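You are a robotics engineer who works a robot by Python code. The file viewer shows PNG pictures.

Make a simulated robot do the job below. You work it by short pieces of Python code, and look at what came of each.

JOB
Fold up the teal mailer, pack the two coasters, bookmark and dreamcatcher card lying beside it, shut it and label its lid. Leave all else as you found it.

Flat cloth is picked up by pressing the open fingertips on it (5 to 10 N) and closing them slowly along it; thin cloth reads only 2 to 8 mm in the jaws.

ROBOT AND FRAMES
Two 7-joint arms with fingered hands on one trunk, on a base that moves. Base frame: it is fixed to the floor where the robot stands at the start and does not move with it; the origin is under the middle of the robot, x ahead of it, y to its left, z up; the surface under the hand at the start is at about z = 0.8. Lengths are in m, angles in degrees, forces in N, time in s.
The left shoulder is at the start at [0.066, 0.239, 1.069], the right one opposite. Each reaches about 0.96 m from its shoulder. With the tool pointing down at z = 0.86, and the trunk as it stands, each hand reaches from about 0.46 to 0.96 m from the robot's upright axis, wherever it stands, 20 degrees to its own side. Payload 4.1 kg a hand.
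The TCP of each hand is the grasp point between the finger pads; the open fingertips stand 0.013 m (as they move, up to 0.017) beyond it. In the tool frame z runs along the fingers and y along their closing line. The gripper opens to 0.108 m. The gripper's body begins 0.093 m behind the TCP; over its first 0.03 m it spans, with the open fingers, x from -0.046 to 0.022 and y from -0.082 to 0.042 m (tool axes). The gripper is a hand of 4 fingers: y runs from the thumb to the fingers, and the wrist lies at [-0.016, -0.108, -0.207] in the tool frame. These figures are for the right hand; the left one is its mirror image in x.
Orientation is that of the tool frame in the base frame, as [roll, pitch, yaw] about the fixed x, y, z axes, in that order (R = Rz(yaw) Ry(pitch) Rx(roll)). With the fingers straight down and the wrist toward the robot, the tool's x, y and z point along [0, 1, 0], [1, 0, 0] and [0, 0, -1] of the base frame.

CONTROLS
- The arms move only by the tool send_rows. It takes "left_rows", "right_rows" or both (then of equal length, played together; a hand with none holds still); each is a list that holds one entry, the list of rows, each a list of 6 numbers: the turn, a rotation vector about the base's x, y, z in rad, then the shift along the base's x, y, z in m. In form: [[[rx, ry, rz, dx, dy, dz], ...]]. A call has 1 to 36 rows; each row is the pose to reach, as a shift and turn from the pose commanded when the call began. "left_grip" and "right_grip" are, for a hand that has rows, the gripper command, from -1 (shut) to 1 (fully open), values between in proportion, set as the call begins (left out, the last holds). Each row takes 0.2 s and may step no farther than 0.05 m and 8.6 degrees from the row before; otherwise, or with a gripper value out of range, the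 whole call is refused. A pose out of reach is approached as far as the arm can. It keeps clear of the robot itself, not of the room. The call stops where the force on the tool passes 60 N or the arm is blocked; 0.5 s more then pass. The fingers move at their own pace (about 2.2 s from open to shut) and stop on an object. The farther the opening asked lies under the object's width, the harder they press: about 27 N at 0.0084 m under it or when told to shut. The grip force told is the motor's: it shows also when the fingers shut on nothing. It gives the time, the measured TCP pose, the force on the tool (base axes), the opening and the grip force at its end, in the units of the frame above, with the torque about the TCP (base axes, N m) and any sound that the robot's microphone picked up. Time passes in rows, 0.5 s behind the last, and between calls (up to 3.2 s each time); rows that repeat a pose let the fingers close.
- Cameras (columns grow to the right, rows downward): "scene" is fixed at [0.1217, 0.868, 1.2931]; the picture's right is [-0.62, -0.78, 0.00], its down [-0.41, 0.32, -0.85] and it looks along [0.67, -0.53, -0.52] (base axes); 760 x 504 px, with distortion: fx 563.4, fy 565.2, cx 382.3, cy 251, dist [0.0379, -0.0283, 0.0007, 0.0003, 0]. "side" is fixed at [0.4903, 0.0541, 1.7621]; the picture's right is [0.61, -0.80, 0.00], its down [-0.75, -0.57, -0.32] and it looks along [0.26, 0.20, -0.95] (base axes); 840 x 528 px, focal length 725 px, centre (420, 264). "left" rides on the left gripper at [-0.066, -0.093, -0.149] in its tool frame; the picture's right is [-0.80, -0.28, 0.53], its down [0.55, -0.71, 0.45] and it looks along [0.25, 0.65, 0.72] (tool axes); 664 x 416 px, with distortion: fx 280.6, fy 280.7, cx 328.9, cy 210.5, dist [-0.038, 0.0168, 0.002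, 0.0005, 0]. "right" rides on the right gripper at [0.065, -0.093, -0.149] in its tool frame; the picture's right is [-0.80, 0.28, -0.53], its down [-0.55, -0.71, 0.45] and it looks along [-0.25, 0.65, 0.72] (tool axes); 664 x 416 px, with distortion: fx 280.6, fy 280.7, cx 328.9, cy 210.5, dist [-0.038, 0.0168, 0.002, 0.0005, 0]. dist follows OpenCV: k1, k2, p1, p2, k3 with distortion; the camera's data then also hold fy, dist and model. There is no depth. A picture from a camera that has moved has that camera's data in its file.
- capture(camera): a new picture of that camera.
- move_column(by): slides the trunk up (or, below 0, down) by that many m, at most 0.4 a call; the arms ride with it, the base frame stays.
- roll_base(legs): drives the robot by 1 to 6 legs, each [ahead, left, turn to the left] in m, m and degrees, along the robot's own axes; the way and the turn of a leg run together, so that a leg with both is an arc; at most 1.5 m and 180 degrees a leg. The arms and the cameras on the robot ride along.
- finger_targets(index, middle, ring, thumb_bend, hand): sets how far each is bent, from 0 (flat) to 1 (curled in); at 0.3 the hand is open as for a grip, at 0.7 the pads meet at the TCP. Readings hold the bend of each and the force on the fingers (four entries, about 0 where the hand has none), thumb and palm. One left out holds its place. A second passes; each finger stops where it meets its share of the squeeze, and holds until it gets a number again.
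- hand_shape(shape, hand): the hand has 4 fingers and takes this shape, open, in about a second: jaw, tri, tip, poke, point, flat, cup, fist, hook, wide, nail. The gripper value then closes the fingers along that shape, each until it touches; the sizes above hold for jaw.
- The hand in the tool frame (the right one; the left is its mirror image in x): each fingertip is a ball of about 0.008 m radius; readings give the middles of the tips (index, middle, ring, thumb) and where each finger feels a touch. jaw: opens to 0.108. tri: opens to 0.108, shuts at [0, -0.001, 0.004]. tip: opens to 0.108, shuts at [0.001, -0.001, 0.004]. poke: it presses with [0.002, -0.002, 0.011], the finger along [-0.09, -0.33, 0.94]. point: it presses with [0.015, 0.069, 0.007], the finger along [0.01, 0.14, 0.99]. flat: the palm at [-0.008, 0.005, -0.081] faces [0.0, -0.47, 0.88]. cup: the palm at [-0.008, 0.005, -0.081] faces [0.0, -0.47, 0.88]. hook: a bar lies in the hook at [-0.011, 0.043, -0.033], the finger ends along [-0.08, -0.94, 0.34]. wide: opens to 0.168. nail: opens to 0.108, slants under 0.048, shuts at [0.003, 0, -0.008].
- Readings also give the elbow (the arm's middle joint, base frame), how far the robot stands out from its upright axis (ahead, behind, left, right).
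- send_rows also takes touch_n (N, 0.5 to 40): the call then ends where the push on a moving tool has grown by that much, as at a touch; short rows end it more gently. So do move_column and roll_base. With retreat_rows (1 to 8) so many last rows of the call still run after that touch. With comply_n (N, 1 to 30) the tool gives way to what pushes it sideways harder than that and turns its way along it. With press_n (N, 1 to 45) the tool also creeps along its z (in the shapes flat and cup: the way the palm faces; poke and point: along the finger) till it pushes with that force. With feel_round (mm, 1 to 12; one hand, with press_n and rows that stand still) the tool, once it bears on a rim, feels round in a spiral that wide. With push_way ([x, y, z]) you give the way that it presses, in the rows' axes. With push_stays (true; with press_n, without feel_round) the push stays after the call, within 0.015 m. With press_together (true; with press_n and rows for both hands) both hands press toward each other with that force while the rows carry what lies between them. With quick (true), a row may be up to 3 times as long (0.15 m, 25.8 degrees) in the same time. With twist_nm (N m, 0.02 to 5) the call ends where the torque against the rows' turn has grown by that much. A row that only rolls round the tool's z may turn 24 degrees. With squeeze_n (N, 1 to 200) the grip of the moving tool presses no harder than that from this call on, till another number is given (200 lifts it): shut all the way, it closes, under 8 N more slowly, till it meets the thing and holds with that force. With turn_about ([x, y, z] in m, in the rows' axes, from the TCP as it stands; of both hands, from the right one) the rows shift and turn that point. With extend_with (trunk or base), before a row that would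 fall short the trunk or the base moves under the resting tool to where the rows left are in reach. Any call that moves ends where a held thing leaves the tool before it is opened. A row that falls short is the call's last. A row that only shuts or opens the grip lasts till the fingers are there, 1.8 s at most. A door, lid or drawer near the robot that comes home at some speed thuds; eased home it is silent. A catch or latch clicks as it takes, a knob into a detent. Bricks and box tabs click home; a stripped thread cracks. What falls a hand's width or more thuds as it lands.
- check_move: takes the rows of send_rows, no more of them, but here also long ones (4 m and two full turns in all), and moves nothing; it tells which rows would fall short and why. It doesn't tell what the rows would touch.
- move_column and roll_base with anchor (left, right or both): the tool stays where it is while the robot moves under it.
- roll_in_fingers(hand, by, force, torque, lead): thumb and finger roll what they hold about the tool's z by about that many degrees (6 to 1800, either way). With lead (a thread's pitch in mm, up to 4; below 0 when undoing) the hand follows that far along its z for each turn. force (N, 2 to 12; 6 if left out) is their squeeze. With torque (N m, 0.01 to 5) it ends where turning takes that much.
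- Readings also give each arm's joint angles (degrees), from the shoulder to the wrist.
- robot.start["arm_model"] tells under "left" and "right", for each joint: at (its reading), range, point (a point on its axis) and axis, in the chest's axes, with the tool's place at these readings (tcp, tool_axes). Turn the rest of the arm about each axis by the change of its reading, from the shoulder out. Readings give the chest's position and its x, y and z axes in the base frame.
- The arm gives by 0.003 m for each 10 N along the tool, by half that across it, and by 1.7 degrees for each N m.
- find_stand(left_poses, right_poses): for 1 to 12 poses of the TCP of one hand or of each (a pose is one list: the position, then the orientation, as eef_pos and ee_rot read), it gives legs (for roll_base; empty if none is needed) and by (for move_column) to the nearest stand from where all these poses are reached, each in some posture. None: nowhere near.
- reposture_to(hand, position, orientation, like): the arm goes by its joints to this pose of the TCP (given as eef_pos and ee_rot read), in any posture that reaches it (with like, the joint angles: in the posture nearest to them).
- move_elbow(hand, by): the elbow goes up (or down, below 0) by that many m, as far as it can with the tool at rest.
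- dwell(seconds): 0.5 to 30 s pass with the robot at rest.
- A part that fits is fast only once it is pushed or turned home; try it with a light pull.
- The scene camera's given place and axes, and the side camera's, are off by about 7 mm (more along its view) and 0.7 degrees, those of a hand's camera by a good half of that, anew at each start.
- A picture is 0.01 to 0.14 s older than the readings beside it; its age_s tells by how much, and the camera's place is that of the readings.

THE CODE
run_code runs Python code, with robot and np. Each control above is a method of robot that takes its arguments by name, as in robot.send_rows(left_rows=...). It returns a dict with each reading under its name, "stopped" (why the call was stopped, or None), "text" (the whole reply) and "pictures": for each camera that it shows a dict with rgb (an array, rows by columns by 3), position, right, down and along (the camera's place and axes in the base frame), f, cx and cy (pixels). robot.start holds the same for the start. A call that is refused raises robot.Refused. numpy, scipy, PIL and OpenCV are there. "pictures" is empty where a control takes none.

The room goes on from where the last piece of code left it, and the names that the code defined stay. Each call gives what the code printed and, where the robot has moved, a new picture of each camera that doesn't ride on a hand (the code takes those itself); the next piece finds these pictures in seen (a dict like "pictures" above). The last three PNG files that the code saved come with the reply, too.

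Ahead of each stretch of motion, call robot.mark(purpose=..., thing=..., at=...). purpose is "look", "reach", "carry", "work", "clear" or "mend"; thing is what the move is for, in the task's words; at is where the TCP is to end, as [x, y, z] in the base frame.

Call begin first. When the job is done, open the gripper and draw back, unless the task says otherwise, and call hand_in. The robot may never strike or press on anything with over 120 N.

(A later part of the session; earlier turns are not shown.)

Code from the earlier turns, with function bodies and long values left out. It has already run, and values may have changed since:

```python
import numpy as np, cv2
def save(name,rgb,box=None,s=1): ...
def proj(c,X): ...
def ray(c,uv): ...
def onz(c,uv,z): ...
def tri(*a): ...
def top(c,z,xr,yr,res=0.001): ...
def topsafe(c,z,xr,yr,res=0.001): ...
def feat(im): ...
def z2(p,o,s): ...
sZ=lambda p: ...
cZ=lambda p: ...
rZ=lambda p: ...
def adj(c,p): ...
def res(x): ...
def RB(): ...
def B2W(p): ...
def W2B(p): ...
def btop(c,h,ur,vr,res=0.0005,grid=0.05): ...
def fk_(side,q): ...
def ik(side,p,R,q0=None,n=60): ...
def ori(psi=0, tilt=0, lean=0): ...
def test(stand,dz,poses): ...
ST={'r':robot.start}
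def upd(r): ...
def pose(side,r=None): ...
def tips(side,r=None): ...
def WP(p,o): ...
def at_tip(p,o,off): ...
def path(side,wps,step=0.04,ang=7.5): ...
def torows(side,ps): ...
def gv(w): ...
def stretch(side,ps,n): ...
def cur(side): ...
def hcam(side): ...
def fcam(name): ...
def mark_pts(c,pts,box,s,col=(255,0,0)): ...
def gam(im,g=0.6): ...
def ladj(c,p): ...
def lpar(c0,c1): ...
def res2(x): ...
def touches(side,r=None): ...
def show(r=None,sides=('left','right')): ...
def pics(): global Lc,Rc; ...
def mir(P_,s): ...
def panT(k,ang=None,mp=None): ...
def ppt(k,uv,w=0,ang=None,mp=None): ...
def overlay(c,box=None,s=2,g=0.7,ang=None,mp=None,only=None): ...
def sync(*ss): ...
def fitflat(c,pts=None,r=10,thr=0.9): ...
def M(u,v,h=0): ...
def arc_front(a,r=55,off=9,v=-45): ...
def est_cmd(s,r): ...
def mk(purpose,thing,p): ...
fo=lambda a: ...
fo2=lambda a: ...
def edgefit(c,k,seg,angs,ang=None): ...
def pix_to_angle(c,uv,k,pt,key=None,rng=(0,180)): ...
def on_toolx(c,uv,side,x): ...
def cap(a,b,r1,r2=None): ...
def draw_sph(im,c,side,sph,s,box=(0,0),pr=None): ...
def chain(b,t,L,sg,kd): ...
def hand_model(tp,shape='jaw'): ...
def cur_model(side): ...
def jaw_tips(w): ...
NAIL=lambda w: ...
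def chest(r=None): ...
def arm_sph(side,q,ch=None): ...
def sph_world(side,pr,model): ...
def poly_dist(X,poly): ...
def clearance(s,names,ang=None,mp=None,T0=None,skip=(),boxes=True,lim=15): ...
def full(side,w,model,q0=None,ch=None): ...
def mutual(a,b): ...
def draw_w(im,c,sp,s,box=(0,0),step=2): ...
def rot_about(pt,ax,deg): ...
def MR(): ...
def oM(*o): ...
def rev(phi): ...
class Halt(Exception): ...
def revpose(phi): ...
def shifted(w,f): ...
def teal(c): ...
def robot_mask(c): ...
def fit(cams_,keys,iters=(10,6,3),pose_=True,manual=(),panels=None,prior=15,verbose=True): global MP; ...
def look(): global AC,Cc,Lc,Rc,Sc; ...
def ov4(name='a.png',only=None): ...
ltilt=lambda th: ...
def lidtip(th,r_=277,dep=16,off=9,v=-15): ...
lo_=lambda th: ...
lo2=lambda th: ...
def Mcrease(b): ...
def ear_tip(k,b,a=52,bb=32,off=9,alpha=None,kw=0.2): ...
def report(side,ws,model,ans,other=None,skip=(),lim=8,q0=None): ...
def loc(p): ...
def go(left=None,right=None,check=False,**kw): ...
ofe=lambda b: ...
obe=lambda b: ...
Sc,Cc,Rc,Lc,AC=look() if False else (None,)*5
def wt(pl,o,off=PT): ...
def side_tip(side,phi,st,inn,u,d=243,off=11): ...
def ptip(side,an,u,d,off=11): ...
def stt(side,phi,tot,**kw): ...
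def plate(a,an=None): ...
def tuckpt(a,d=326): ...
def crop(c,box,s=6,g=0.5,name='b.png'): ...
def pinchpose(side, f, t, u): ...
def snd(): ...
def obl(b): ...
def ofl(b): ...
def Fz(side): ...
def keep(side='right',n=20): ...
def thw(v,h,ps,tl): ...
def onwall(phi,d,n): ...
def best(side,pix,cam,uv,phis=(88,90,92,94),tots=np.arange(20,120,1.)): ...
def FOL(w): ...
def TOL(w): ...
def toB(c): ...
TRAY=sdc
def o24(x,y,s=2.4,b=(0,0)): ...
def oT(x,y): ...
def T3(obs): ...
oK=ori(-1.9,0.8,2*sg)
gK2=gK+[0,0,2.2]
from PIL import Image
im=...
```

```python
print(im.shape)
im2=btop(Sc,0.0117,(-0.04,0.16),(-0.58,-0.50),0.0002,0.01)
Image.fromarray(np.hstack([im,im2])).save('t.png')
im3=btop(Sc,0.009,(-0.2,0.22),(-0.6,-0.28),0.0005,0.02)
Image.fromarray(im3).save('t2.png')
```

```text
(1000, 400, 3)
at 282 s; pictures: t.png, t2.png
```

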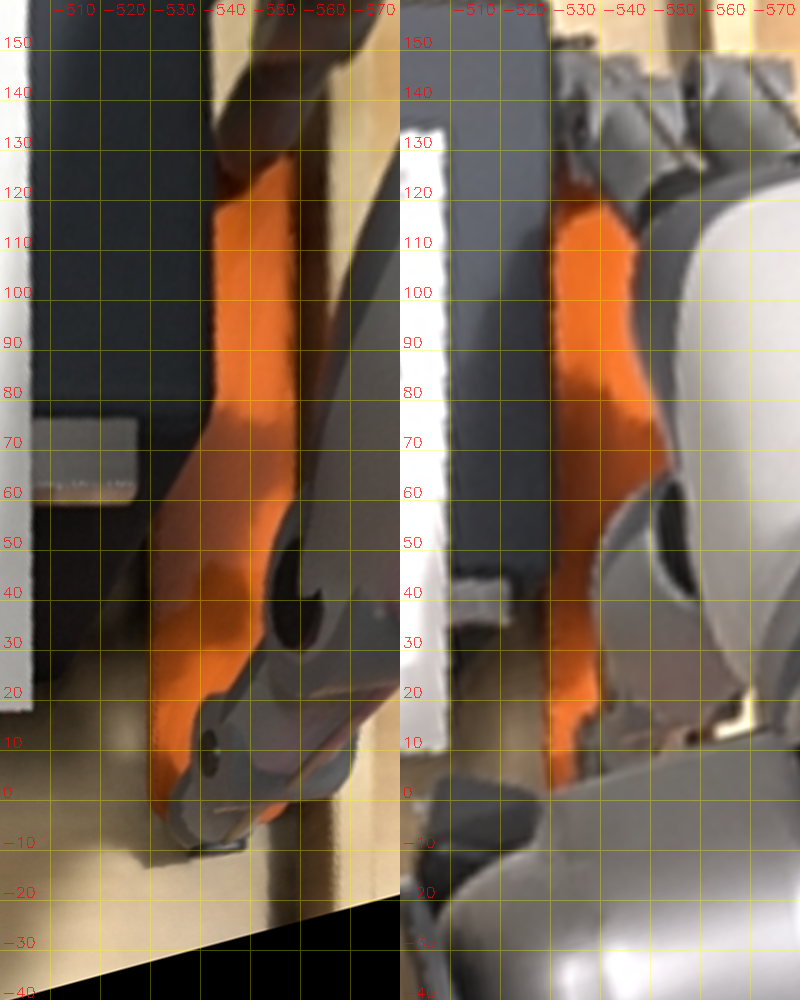

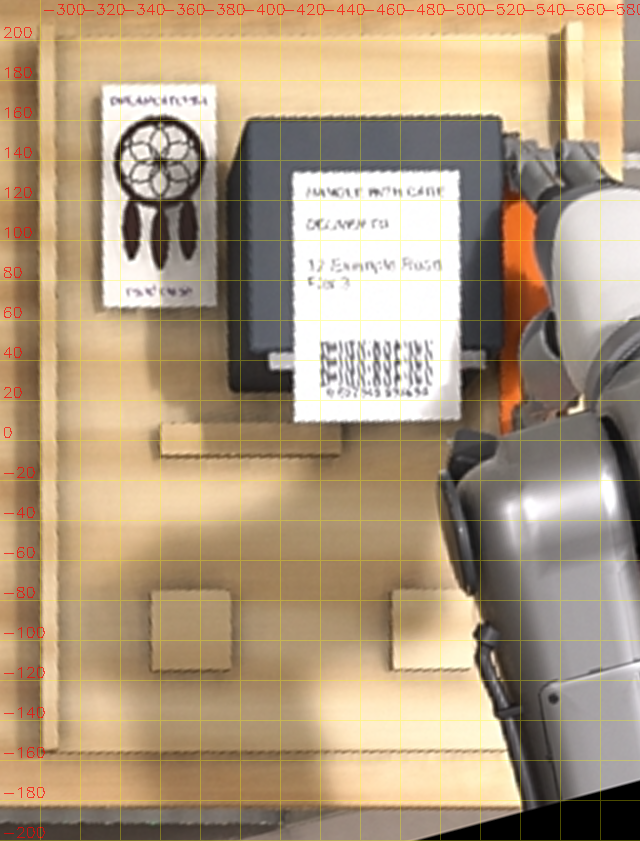

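```python
gK3=np.array([53.0,-535.6,15.0]);oK3=ori(-0.7,0.1,2)
mk('mend','bookmark',gK3)
upd(robot.finger_targets(index=0.14,middle=0.13,thumb_bend=0.17,hand='right'));show()
sync()
r=go(right=[(gK3+[0,0,3],oK3,5),(gK3,oK3,2)],squeeze_n=8)
upd(robot.finger_targets(middle=0.45,thumb_bend=0.45,hand='right'));show()
def tipinfo(side='right'):
    r=ST['r'];p,R=W2B(np.array(r[side+'_eef_pos']))*1000,None
    print('tips tool',np.round(np.array(r[side+'_fingertips'])*1000,1).tolist(),'touch',[None if t is None else np.round(np.array(t)*1000,1).tolist() for t in r.get(side+'_touch',[])],'bend',r[side+'_bend'],'ff',r[side+'_finger forces'])
tipinfo()
```

```text
t 283.4 stopped: None
  left tcp [-49.1 131.4 136.1] ori [-75.1   4.8  -0.3] F [-0.2 -0.2  0. ] w 0.0444 gf 0.2 jaw ff [0.0, 0.1, 0.1, 0.1, 0.0, 0.0]
     tips [[-50, 101, 135], [-32, 106, 135], [-14, 110, 138], [-55, 160, 130]] touch None q [37, 76, -53, 130, 86, -42, -20]
  right tcp [  50.1 -534.4   24.9] ori [-2.   0.6  2.3] F [-0.   0.   0.1] w 0.1408 gf 0.0 fingers ff [0.0, 0.0, 0.1, 0.0, 0.0, 0.0]
     tips [[136, -526, 35], [141, -549, 29], [31, -562, 83], [-19, -540, 24]] touch None q [9, 39, -9, 103, 31, -66, 20]
t 284.7 stopped: None
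  right tcp [  51.9 -536.2   15.5] ori [-0.6  0.2  2.2] F [ 1.6 -0.2  0.5] w 0.1464 gf 0.2 fingers ff [0.0, 0.0, 0.1, 0.1, 0.0, 0.0]
     tips [[139, -526, 26], [146, -548, 20], [37, -564, 78], [-21, -545, 17]] touch None q [9, 39, -9, 101, 32, -64, 18]
t 286.0 stopped: None
  left tcp [-49.  131.5 136. ] ori [-75.1   4.8  -0.3] F [0.3 0.2 0.1] w 0.0444 gf 0.0 jaw ff [0.0, 0.0, 0.0, 0.1, 0.1, 0.1]
     tips [[-50, 101, 134], [-32, 106, 135], [-14, 110, 138], [-55, 161, 130]] touch None q [37, 76, -53, 130, 86, -42, -20]
  right tcp [  52.9 -535.4   16.7] ori [-0.7  0.4  2.1] F [0.2 0.3 0.4] w 0.1414 gf 1.4 fingers ff [0.0, 2.2, 0.1, 0.1, 0.7, 0.0]
     tips [[140, -526, 28], [130, -546, 14], [41, -565, 84], [-16, -543, 17]] touch [None, [131.7, -546.7, 8.9], None, [-9.5, -542.3, 12.6]] q [9, 39, -9, 101, 32, -64, 18]
tips tool [[11.1, 87.2, -10.1], [-9.2, 77.4, 2.6], [-26.8, -10.7, -68.2], [-8.1, -68.3, -0.7]] touch [None, [-10.6, 78.9, 8.0], None, [-7.8, -62.3, 3.4]] bend [0.13, 0.21, 1.0, 0.04] ff [0.0, 2.2, 0.1, 0.1, 0.7, 0.0]
at 286 s; pictures: scene, side
```

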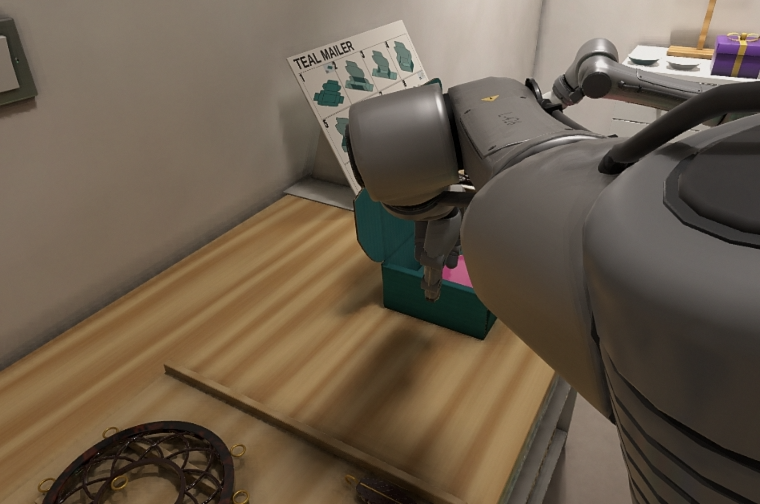

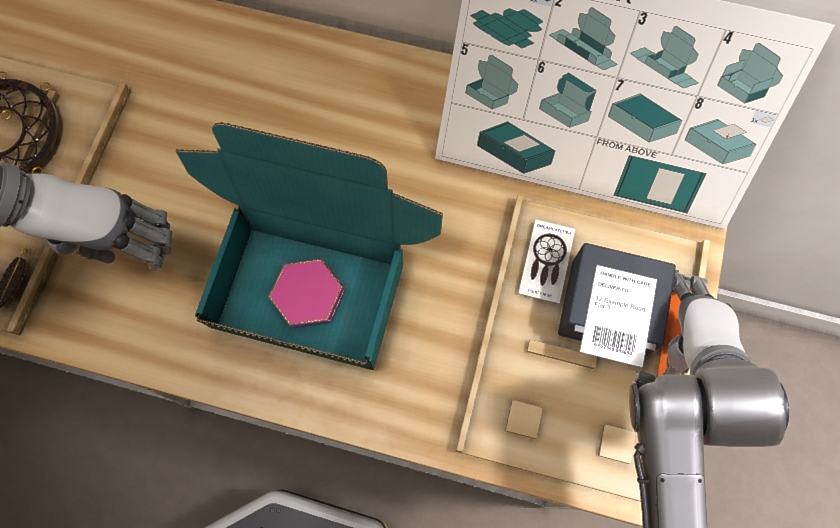

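```python
gK4=np.array([53.0,-535.6,13.6]);oK4=ori(-0.7,1.5,2)
r=go(right=[(gK4,oK4,1)]+[(gK4,oK4)]*4)
tipinfo()
```

```text
t 287.3 stopped: None
  right tcp [  51.7 -535.4   15. ] ori [-0.8  1.5  1.7] F [ 0.7 -0.7  3.7] w 0.1422 gf 2.2 fingers ff [0.0, 2.6, 0.0, 0.0, 2.5, 0.0]
     tips [[139, -526, 28], [129, -546, 14], [39, -564, 82], [-17, -542, 14]] touch [None, [127.8, -546.4, 9.6], None, [-13.2, -542.4, 9.9]] q [8, 39, -9, 101, 31, -63, 18]
tips tool [[11.1, 87.2, -10.1], [-9.2, 77.4, 2.6], [-26.8, -10.7, -68.2], [-8.0, -68.6, -1.0]] touch [None, [-10.2, 76.1, 7.1], None, [-8.0, -64.9, 3.2]] bend [0.13, 0.21, 1.0, 0.18] ff [0.0, 2.6, 0.0, 0.0, 2.5, 0.0]
at 287 s; pictures: scene, side
```

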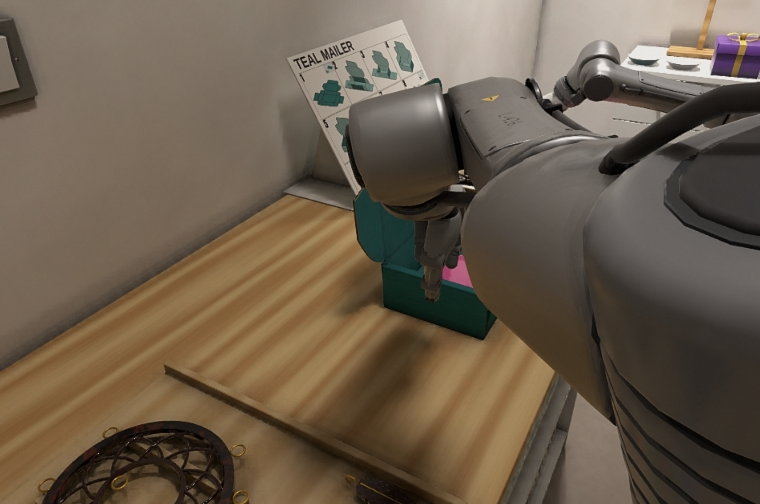

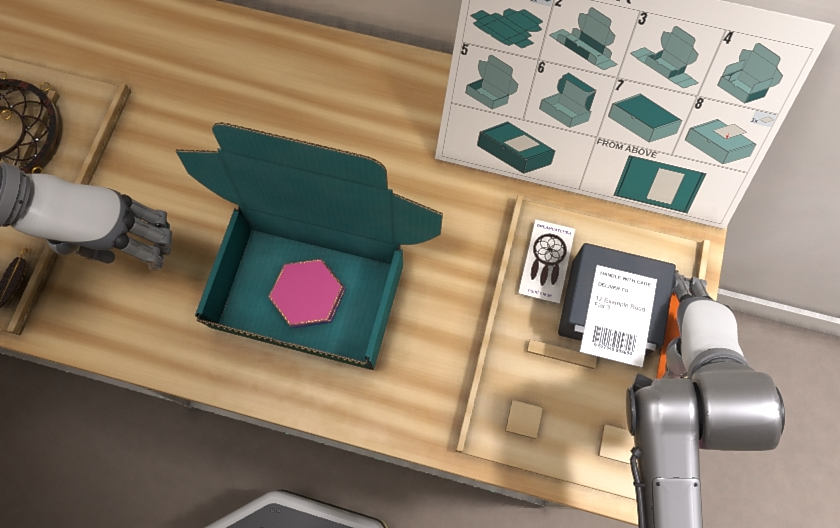

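```python
mk('carry','bookmark',gK4+[-4,1,5])
r=go(right=[(gK4+[-4,1,5],oK4,1.6)]+[(gK4+[-4,1,5],oK4)],held=True)
tipinfo()
look()
Image.fromarray(Rc['rgb']).resize((1328,832)).save('r.png')
```

```text
t 288.8 stopped: None
  right tcp [  49.5 -534.2   19.5] ori [-0.7  1.6  1.8] F [0.8 0.6 0.7] w 0.1416 gf 0.9 fingers ff [0.1, 0.7, 0.1, 0.1, 0.7, 0.1]
     tips [[136, -524, 32], [124, -544, 18], [37, -563, 86], [-18, -542, 18]] touch [None, [119.4, -543.4, 11.9], None, [-14.3, -542.7, 11.7]] q [8, 39, -9, 103, 31, -64, 19]
tips tool [[11.1, 87.2, -10.1], [-9.3, 74.8, 3.6], [-26.8, -10.7, -68.2], [-8.6, -67.5, -0.7]] touch [None, [-8.6, 69.8, 9.3], None, [-9.4, -63.9, 5.7]] bend [0.13, 0.23, 1.0, 0.19] ff [0.1, 0.7, 0.1, 0.1, 0.7, 0.1]
at 289 s; pictures: scene, side, r.png
```

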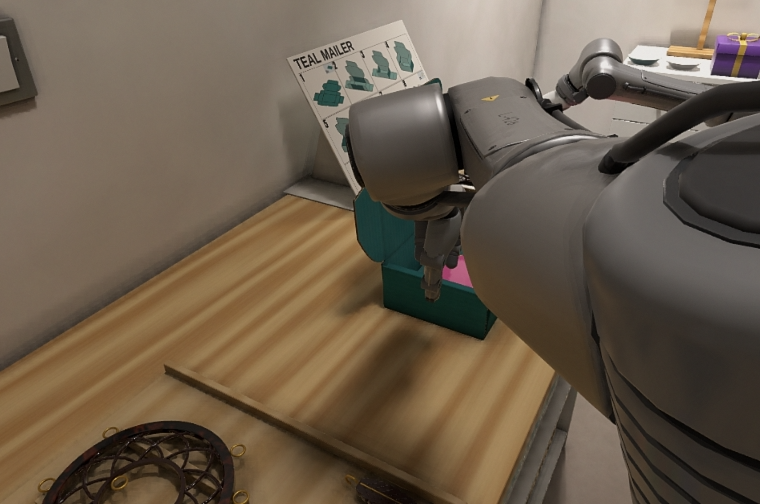

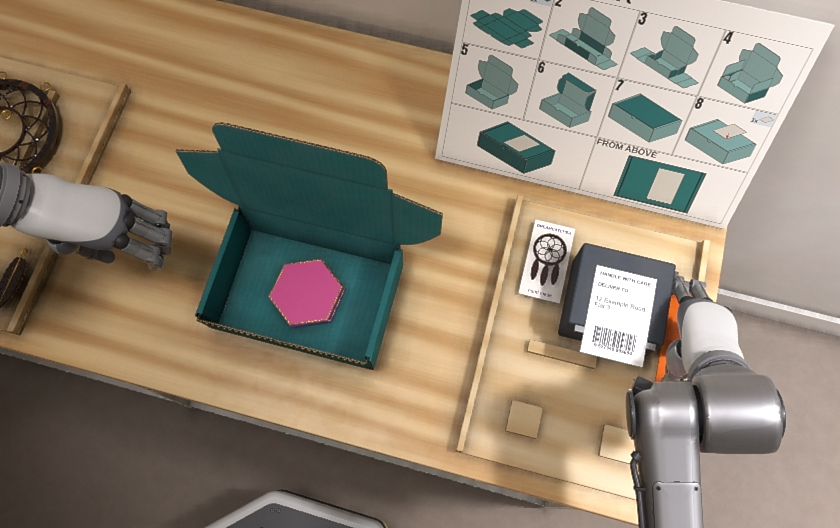

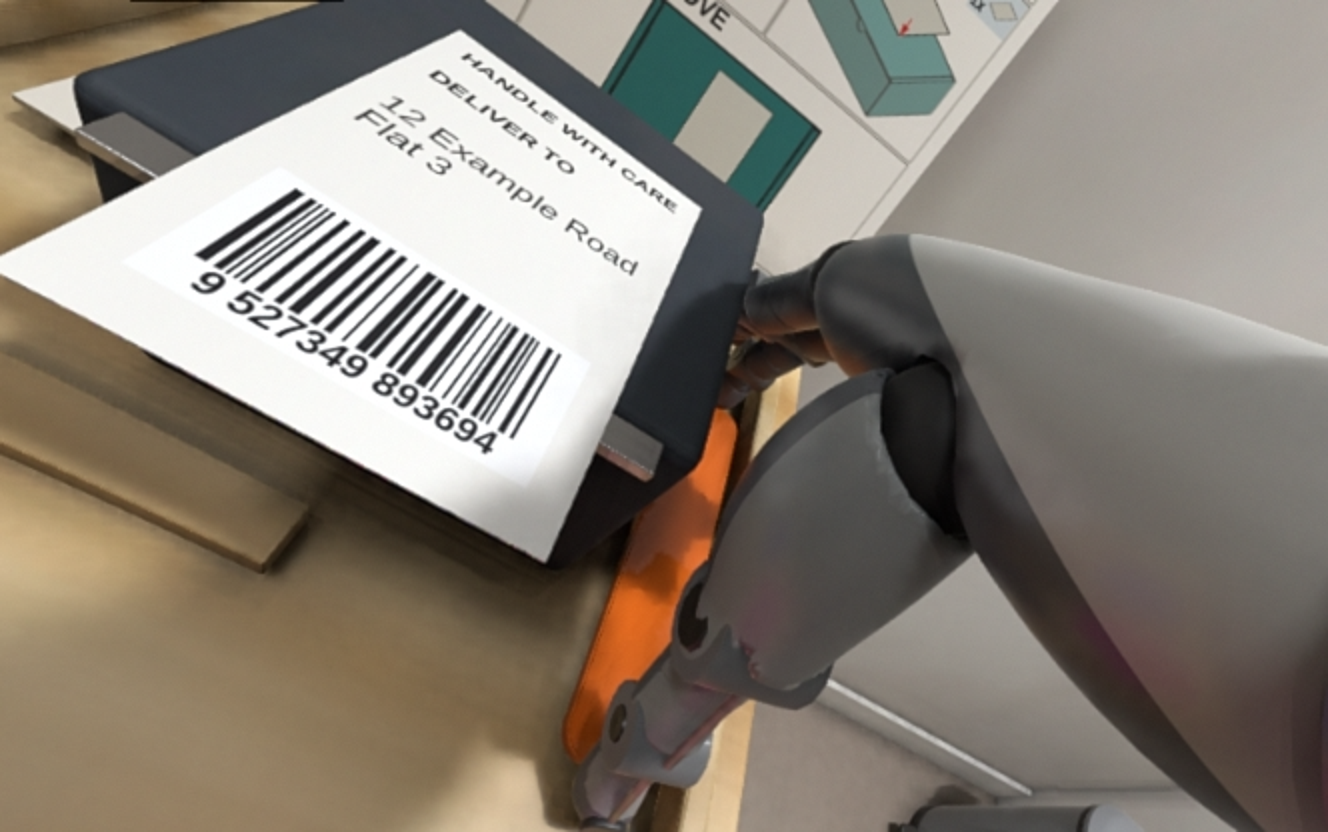

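```python
p0=gK4+[-4,1,5]
mk('work','bookmark',p0+[-60,0,-2])
r=go(right=[(p0,oK4)]*4+[(p0+[-60,0,0],oK4,8)],press_n=3,push_way=[0,0,-1])
tipinfo()
look()
Image.fromarray(Rc['rgb']).resize((1328,832)).save('r.png')
Image.fromarray(btop(Rc,0.0117,(-0.12,0.14),(-0.58,-0.46),0.0003,0.01)).save('t.png')
```

```text
t 291.6 stopped: None
  right tcp [ -10.1 -533.7   18.4] ori [-0.7  1.6  1.8] F [1.3 0.3 3.9] w 0.1417 gf 1.7 fingers ff [0.0, 2.3, 0.1, 0.0, 2.1, 0.1]
     tips [[77, -524, 31], [64, -544, 16], [-23, -562, 85], [-78, -541, 17]] touch [None, [59.6, -542.9, 12.2], None, [-73.8, -541.8, 11.6]] q [-1, 40, -6, 112, 30, -64, 20]
tips tool [[11.1, 87.2, -10.1], [-9.3, 74.3, 4.0], [-26.8, -10.7, -68.2], [-8.6, -67.5, -0.7]] touch [None, [-8.7, 69.6, 7.9], None, [-9.0, -63.8, 4.7]] bend [0.13, 0.23, 1.0, 0.19] ff [0.0, 2.3, 0.1, 0.0, 2.1, 0.1]
at 292 s; pictures: scene, side, r.png, t.png
```

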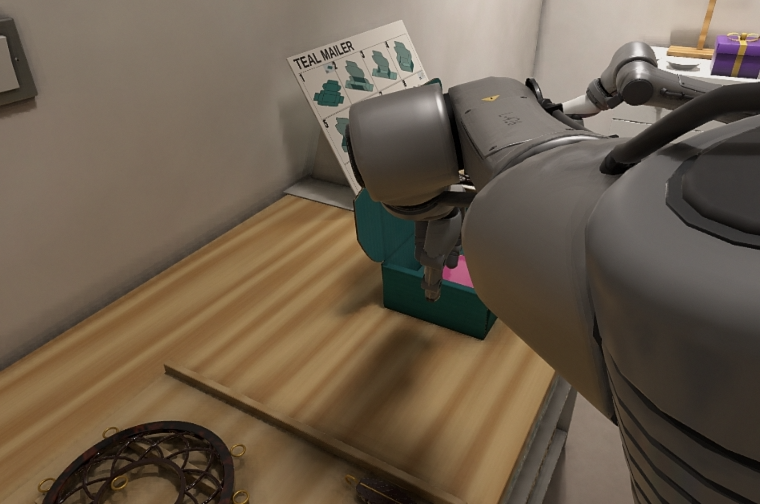

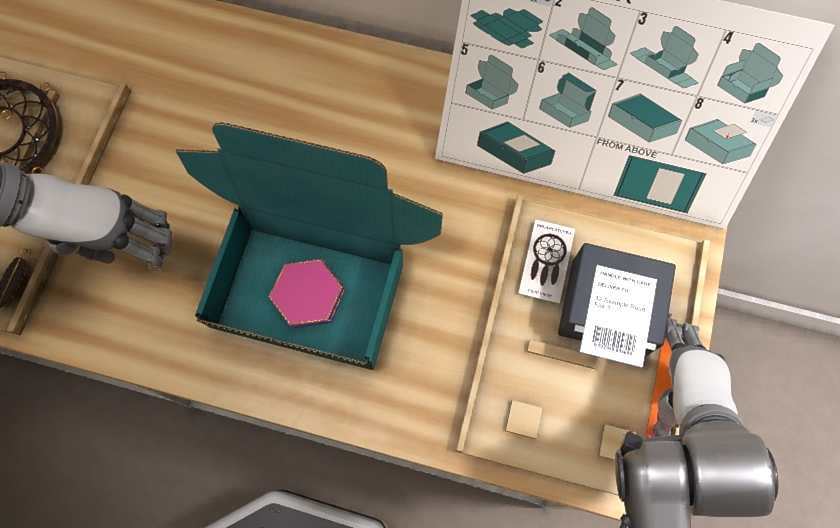

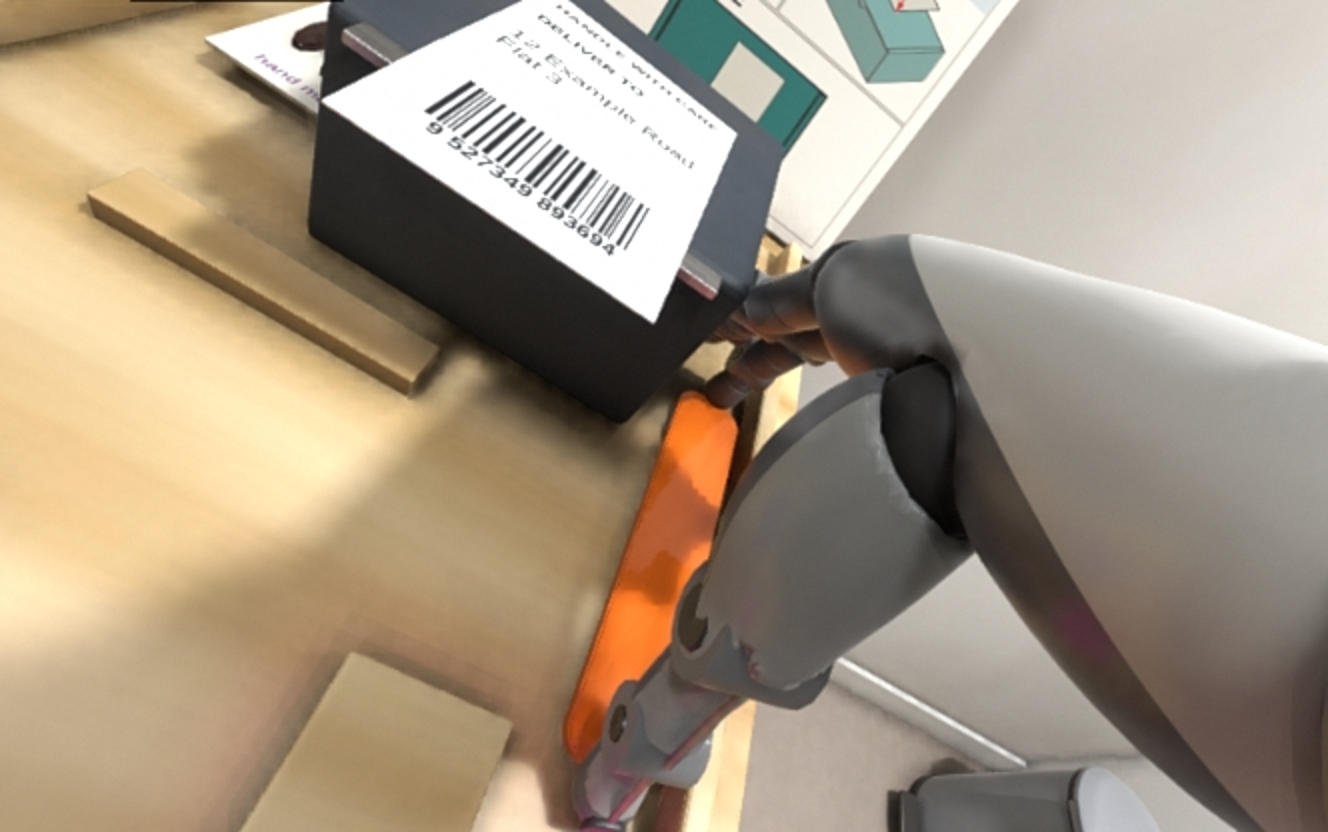

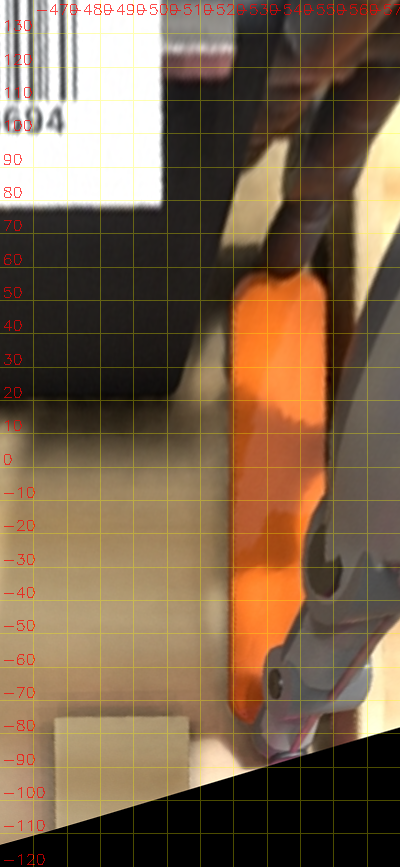

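```python
p1,_=cur('right');print(p1)
pE=np.array([-138.0,-531.5,p1[2]])
gG=np.array([-176.0,-541.0,8.0]);oG=ori(90,0,0)
print(go(right=[(pE,oK4,12),(pE+[0,0,40],oK4),(gG+[0,0,45],oG),(gG,oG)],check=True))
```

```text
[ -10.2 -533.7   17.2]
27 rows: every row is in reach
{'stopped': None, 'text': 'every row is in reach\nright fingertips at the last pose, as now bent (base frame): [[0.596, -0.092, 0.82], [0.619, -0.096, 0.806], [0.669, -0.168, 0.878], [0.672, -0.228, 0.811]]', 'every row is in reach': '', 'right fingertips at the last pose, as now bent (base frame)': [[0.596, -0.092, 0.82], [0.619, -0.096, 0.806], [0.669, -0.168, 0.878], [0.672, -0.228, 0.811]], 'pictures': {}}
at 292 s; pictures: scene, side
```

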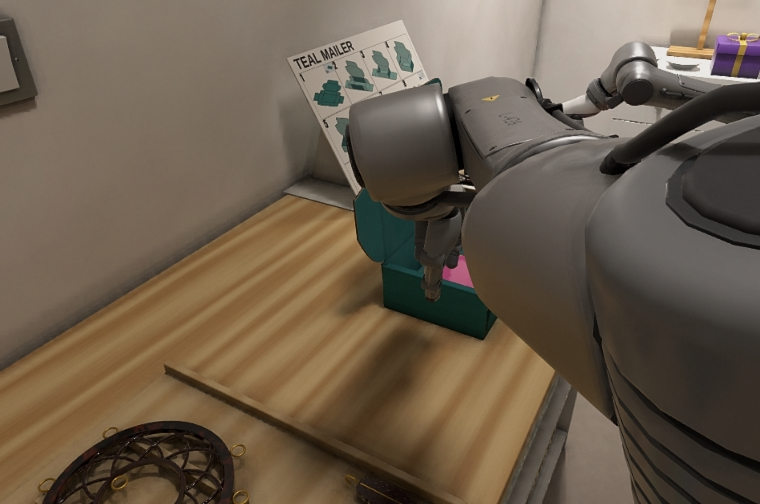

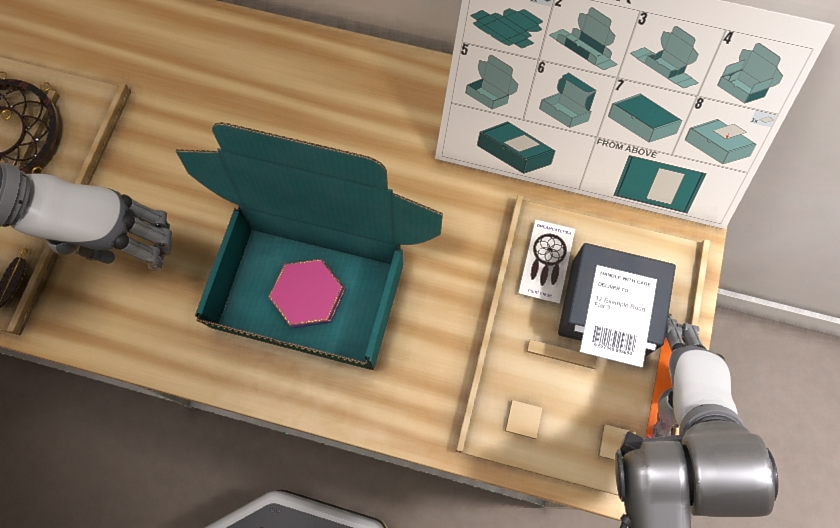

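```python
print(type(TRAY), TRAY.keys() if isinstance(TRAY,dict) else len(TRAY))
c=TRAY if 'rgb' in TRAY else list(TRAY.values())[0]
Image.fromarray(c['rgb']).save('a.png')
for nm in ['R_a','R_b']:
    c=globals()[nm]
    c=c if 'rgb' in c else list(c.values())[0]
    Image.fromarray(c['rgb']).resize((996,624)).save(nm+'.png')
```

```text
<class 'dict'> dict_keys(['position', 'right', 'down', 'along', 'f', 'cx', 'cy', 'age_s', 'rgb'])
at 292 s; pictures: a.png, R_a.png, R_b.png
```

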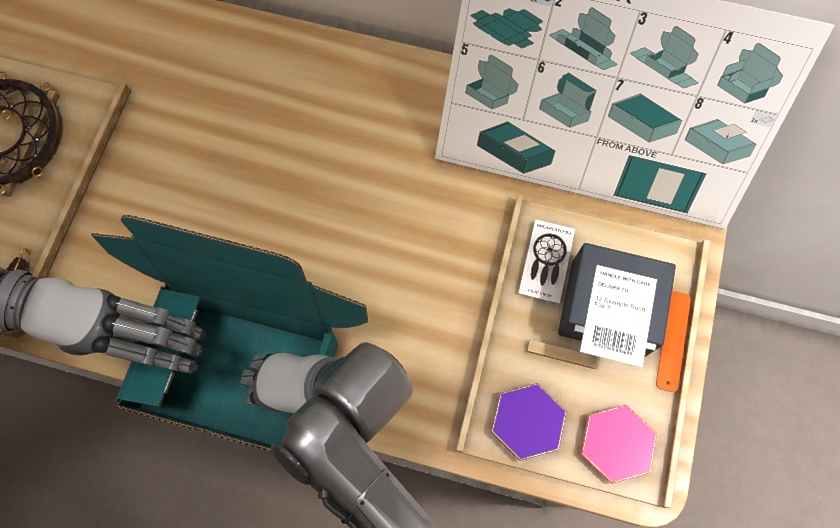

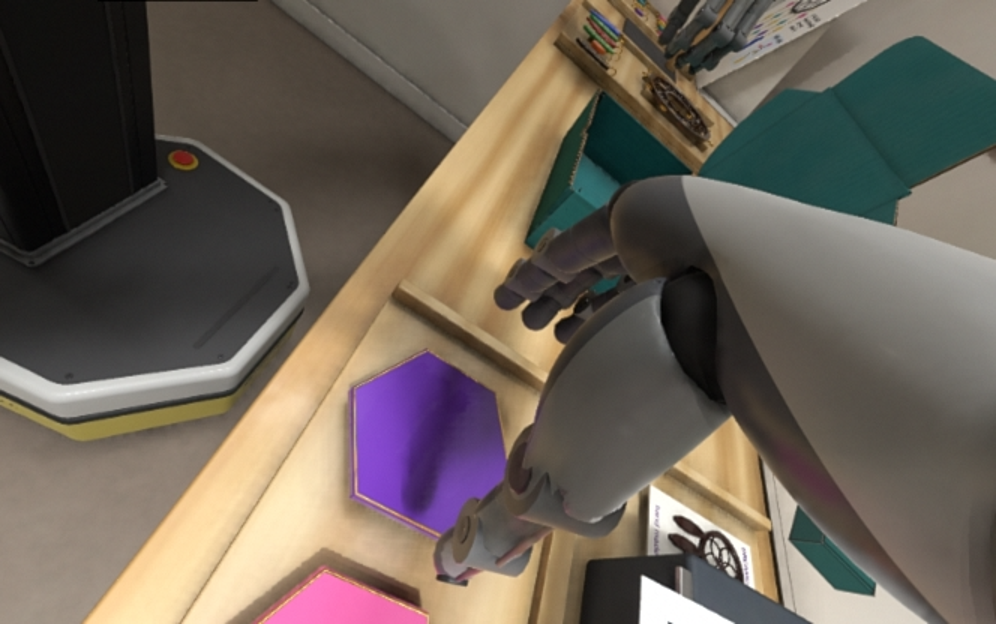

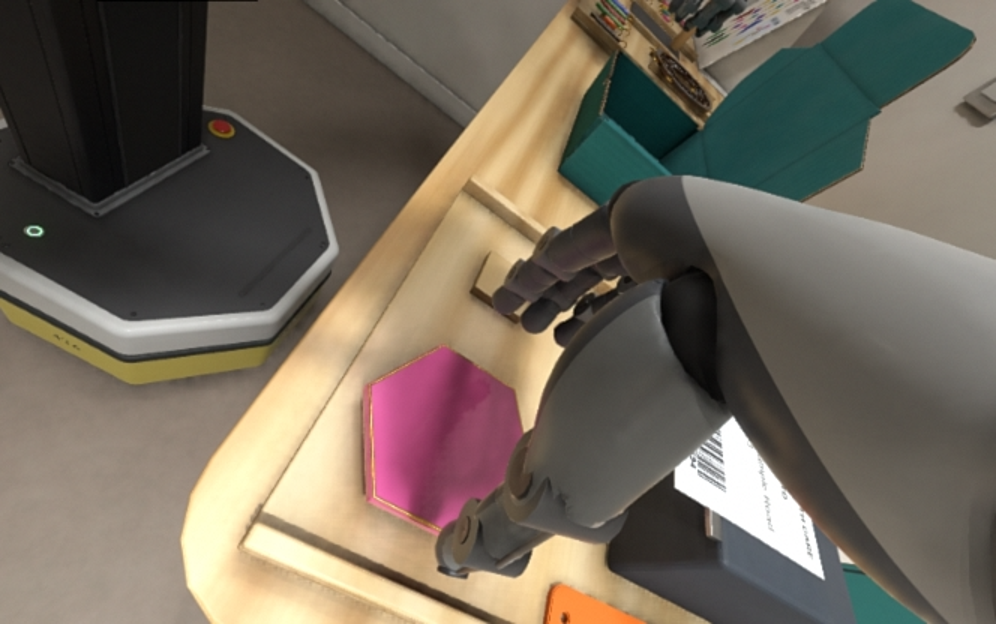

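```python
mk('work','bookmark',pE)
r=go(right=[(pE,oK4,11)],press_n=2.5,push_way=[0,0,-1])
tipinfo()
look()
Image.fromarray(Rc['rgb']).resize((1328,832)).save('r.png')
Image.fromarray(btop(Rc,0.0117,(-0.24,-0.02),(-0.60,-0.46),0.0003,0.01)).save('t.png')
```

```text
t 294.4 stopped: None
  right tcp [-139.8 -532.7   18.8] ori [-0.7  1.5  2.1] F [ 0.3 -0.3  2.6] w 0.1417 gf 1.9 fingers ff [0.0, 2.4, 0.0, 0.1, 1.5, 0.0]
     tips [[-53, -523, 32], [-66, -543, 16], [-153, -562, 86], [-207, -541, 17]] touch [None, [-70.5, -542.5, 12.0], None, [-204.0, -540.0, 11.9]] q [-21, 41, -1, 128, 28, -61, 20]
tips tool [[11.1, 87.2, -10.1], [-9.3, 74.3, 4.0], [-26.8, -10.7, -68.2], [-8.6, -67.5, -0.7]] touch [None, [-9.3, 69.2, 8.3], None, [-8.2, -64.2, 4.9]] bend [0.13, 0.23, 1.0, 0.19] ff [0.0, 2.4, 0.0, 0.1, 1.5, 0.0]
at 294 s; pictures: scene, side, r.png, t.png
```

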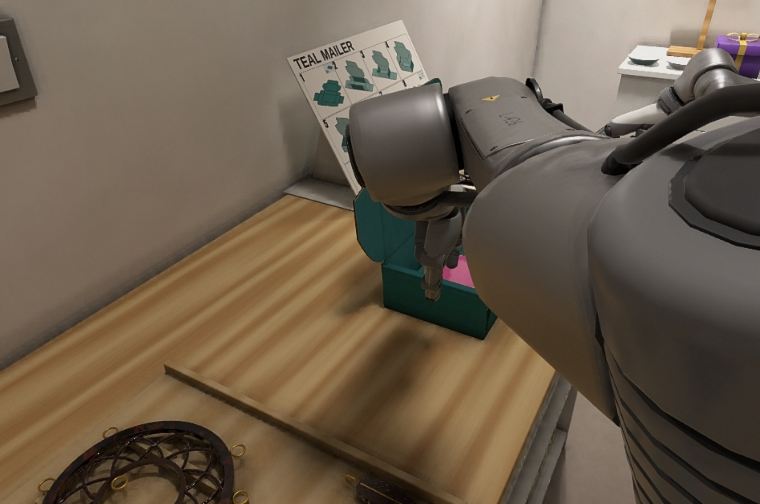

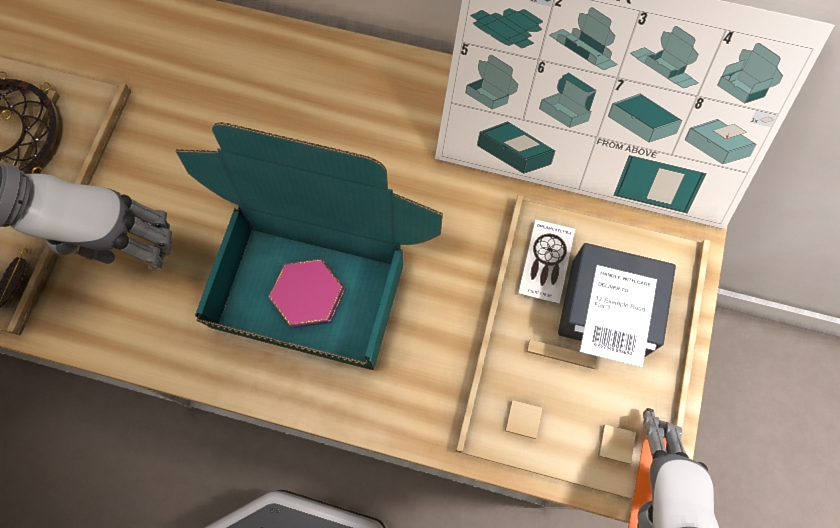

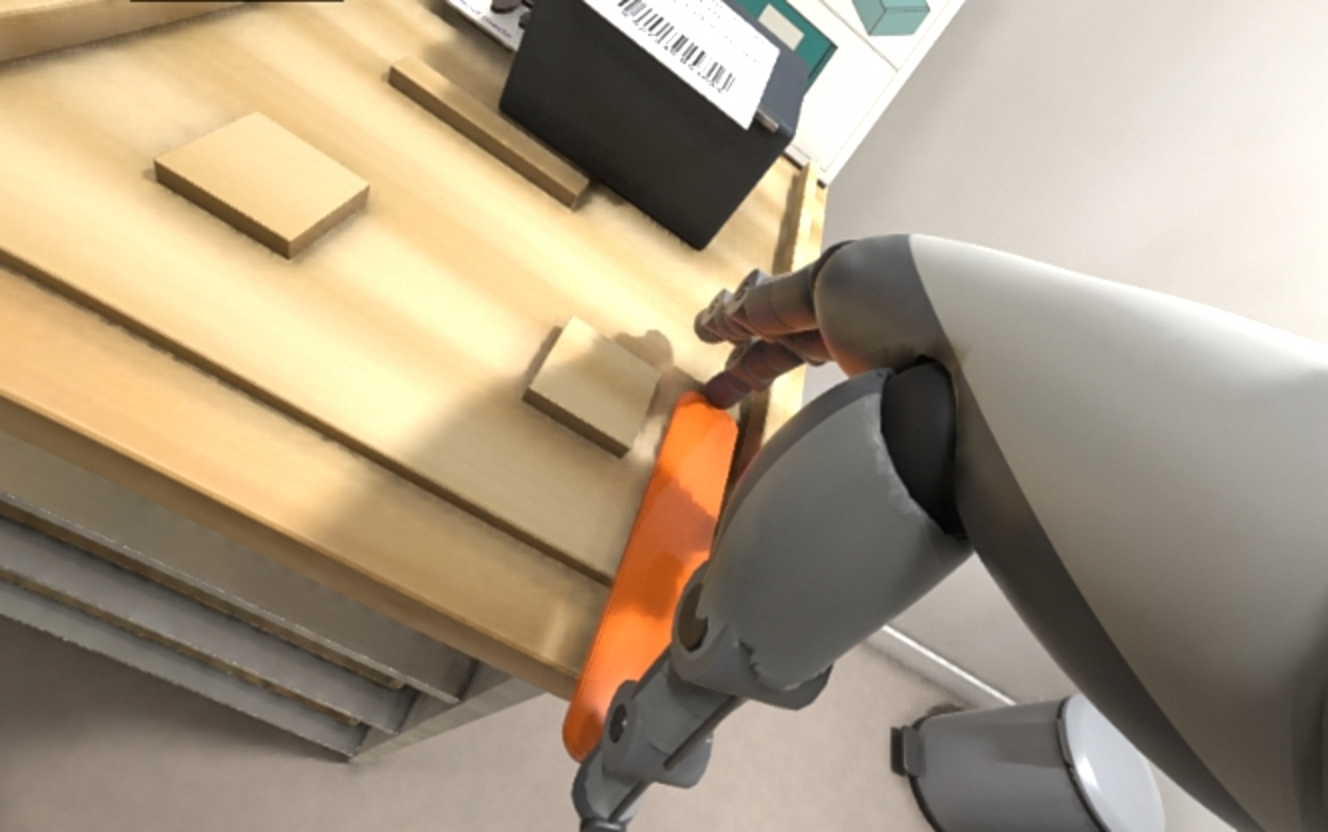

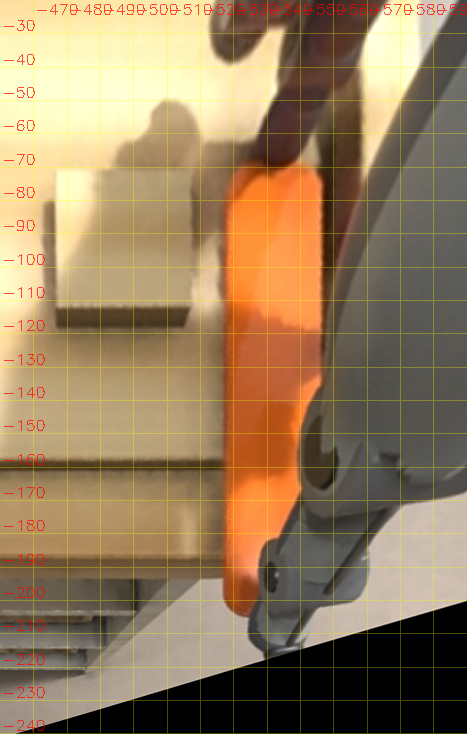

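```python
p2,_=cur('right')
gG=np.array([-179.0,-541.7,13.5]);oG=ori(90,0,0)
mk('reach','bookmark',gG)
r=go(right=[(p2+[0,0,5],oK4,2.5),(p2+[0,0,32],oK4,14)],quiet=True)
upd(robot.hand_shape(shape='tri',hand='right'))
r=go(right=[(gG+[0,0,34],oG)],rg=50)
tipinfo()
look()
Image.fromarray(Rc['rgb']).resize((1328,832)).save('r.png')
Image.fromarray(btop(Rc,0.0117,(-0.24,-0.02),(-0.60,-0.46),0.0003,0.01)).save('t.png')
```

```text
(resumed after false held-thing stop)
t 300.3 stopped: None
  right tcp [-177.8 -541.8   48.5] ori [90.1  0.3 -0.1] F [ 0.7  0.8 -0.5] w 0.0498 gf 0.1 tri ff [0.0, 0.1, 0.0, 0.1, 0.1, 0.0]
     tips [[-186, -510, 45], [-169, -510, 44], [-151, -550, 109], [-174, -575, 46]] touch None q [-9, 72, -6, 114, 104, -72, -77]
tips tool [[8.6, 32.1, 4.1], [-8.9, 31.5, 4.3], [-27.4, -7.8, -60.2], [-3.4, -33.0, 2.8]] touch [] bend [0.52, 0.52, 0.95, 0.51] ff [0.0, 0.1, 0.0, 0.1, 0.1, 0.0]
at 300 s; pictures: scene, side, r.png, t.png
```

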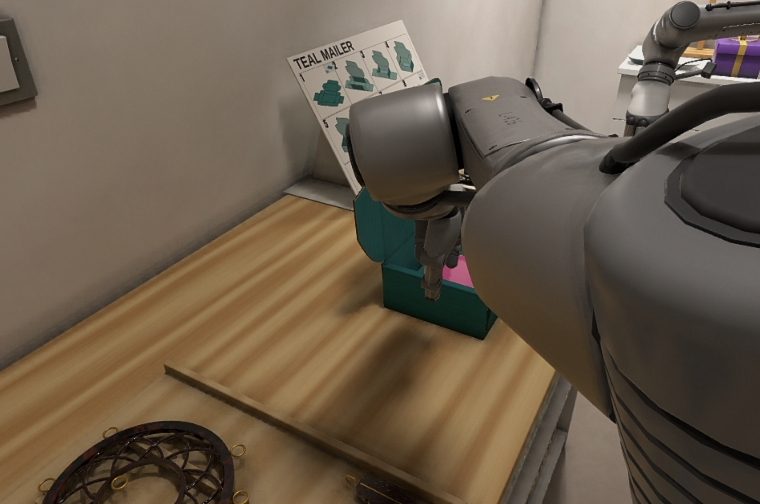

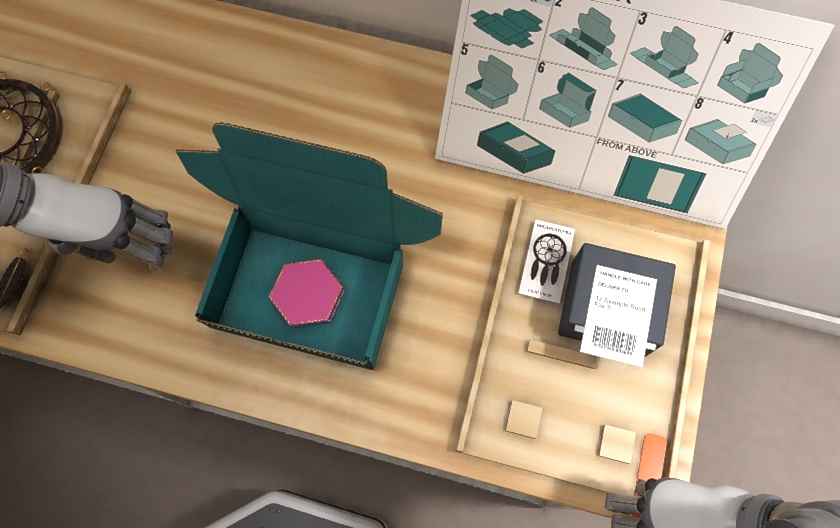

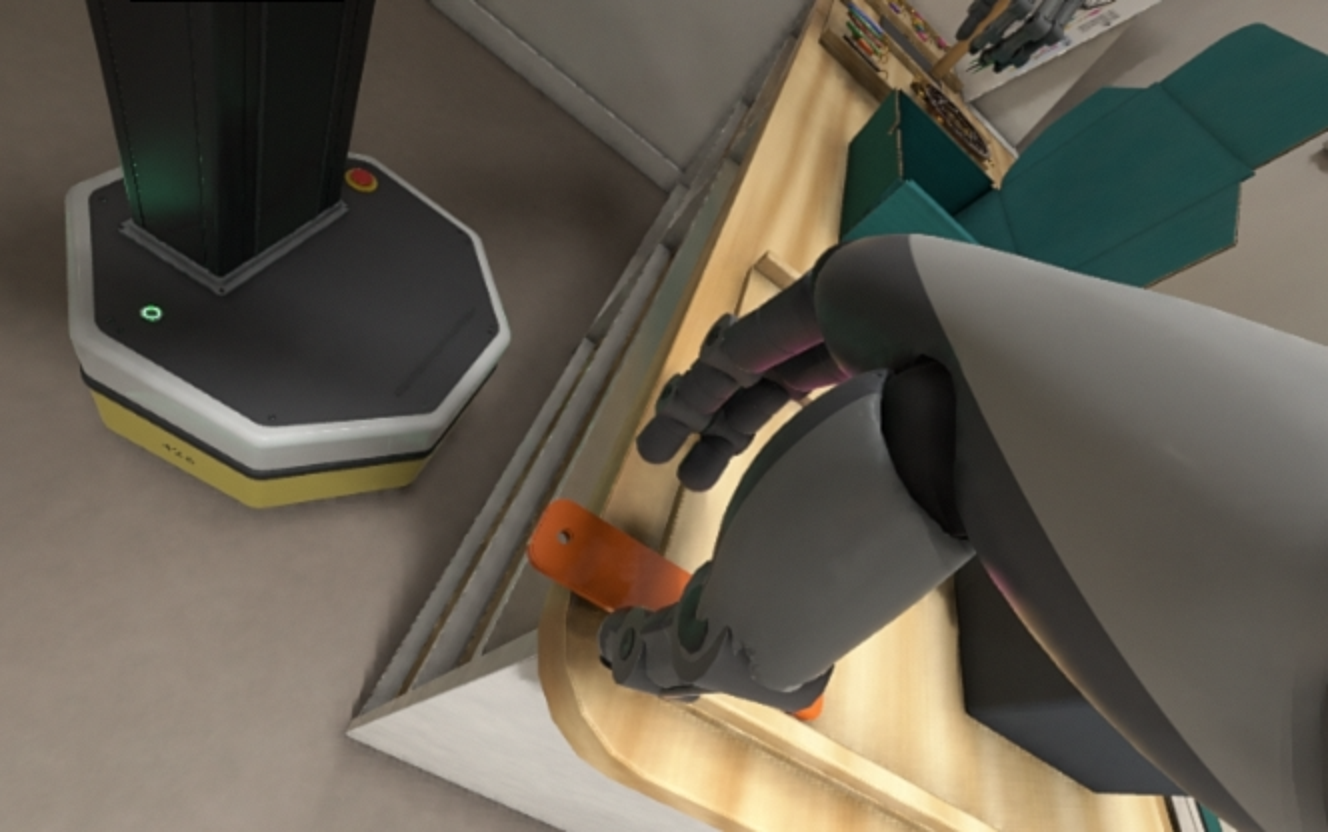

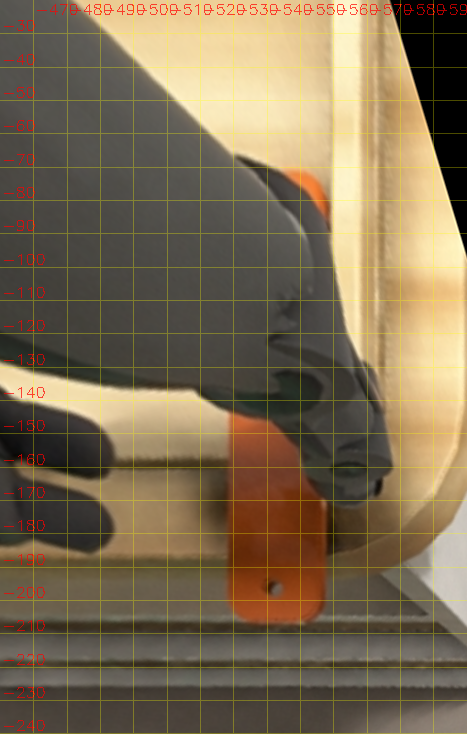

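```python
gG=np.array([-180.5,-542.8,13.3])
mk('reach','bookmark',gG)
r=go(right=[(gG+[0,0,8],oG,14),(gG,oG,4)],rg=44,squeeze_n=10)
r=go(right=[(gG,oG)]*2,rg=0,squeeze_n=10)
tipinfo()
```

```text
t 301.3 stopped: None
  right tcp [-179.5 -542.9   14.1] ori [89.8  0.3  0.1] F [0.7 0.1 0.7] w 0.0434 gf 0.0 tri ff [0.1, 0.0, 0.0, 0.1, 0.0, 0.0]
     tips [[-188, -514, 10], [-171, -514, 10], [-152, -551, 74], [-177, -573, 11]] touch None q [-8, 69, -10, 111, 101, -72, -79]
t 302.8 stopped: None
  right tcp [-179.7 -543.2   14.4] ori [89.8  0.3  0.1] F [-0.1 -0.1 -0.1] w 0.0246 gf 10.5 tri ff [4.6, 4.4, 0.0, 0.0, 9.0, 0.0]
     tips [[-188, -526, 11], [-169, -524, 10], [-152, -552, 78], [-179, -564, 12]] touch [[-189.2, -530.3, 10.8], [-169.7, -530.8, 10.1], None, [-178.6, -557.7, 11.1]] q [-8, 69, -10, 111, 101, -72, -79]
tips tool [[8.8, 17.4, 3.6], [-10.6, 19.0, 4.6], [-27.5, -8.0, -63.5], [-1.0, -21.2, 2.5]] touch [[9.6, 12.8, 3.7], [-9.9, 12.4, 4.3], None, [-1.1, -14.6, 3.2]] bend [0.62, 0.62, 0.97, 0.6] ff [4.6, 4.4, 0.0, 0.0, 9.0, 0.0]
at 303 s; pictures: scene, side
```

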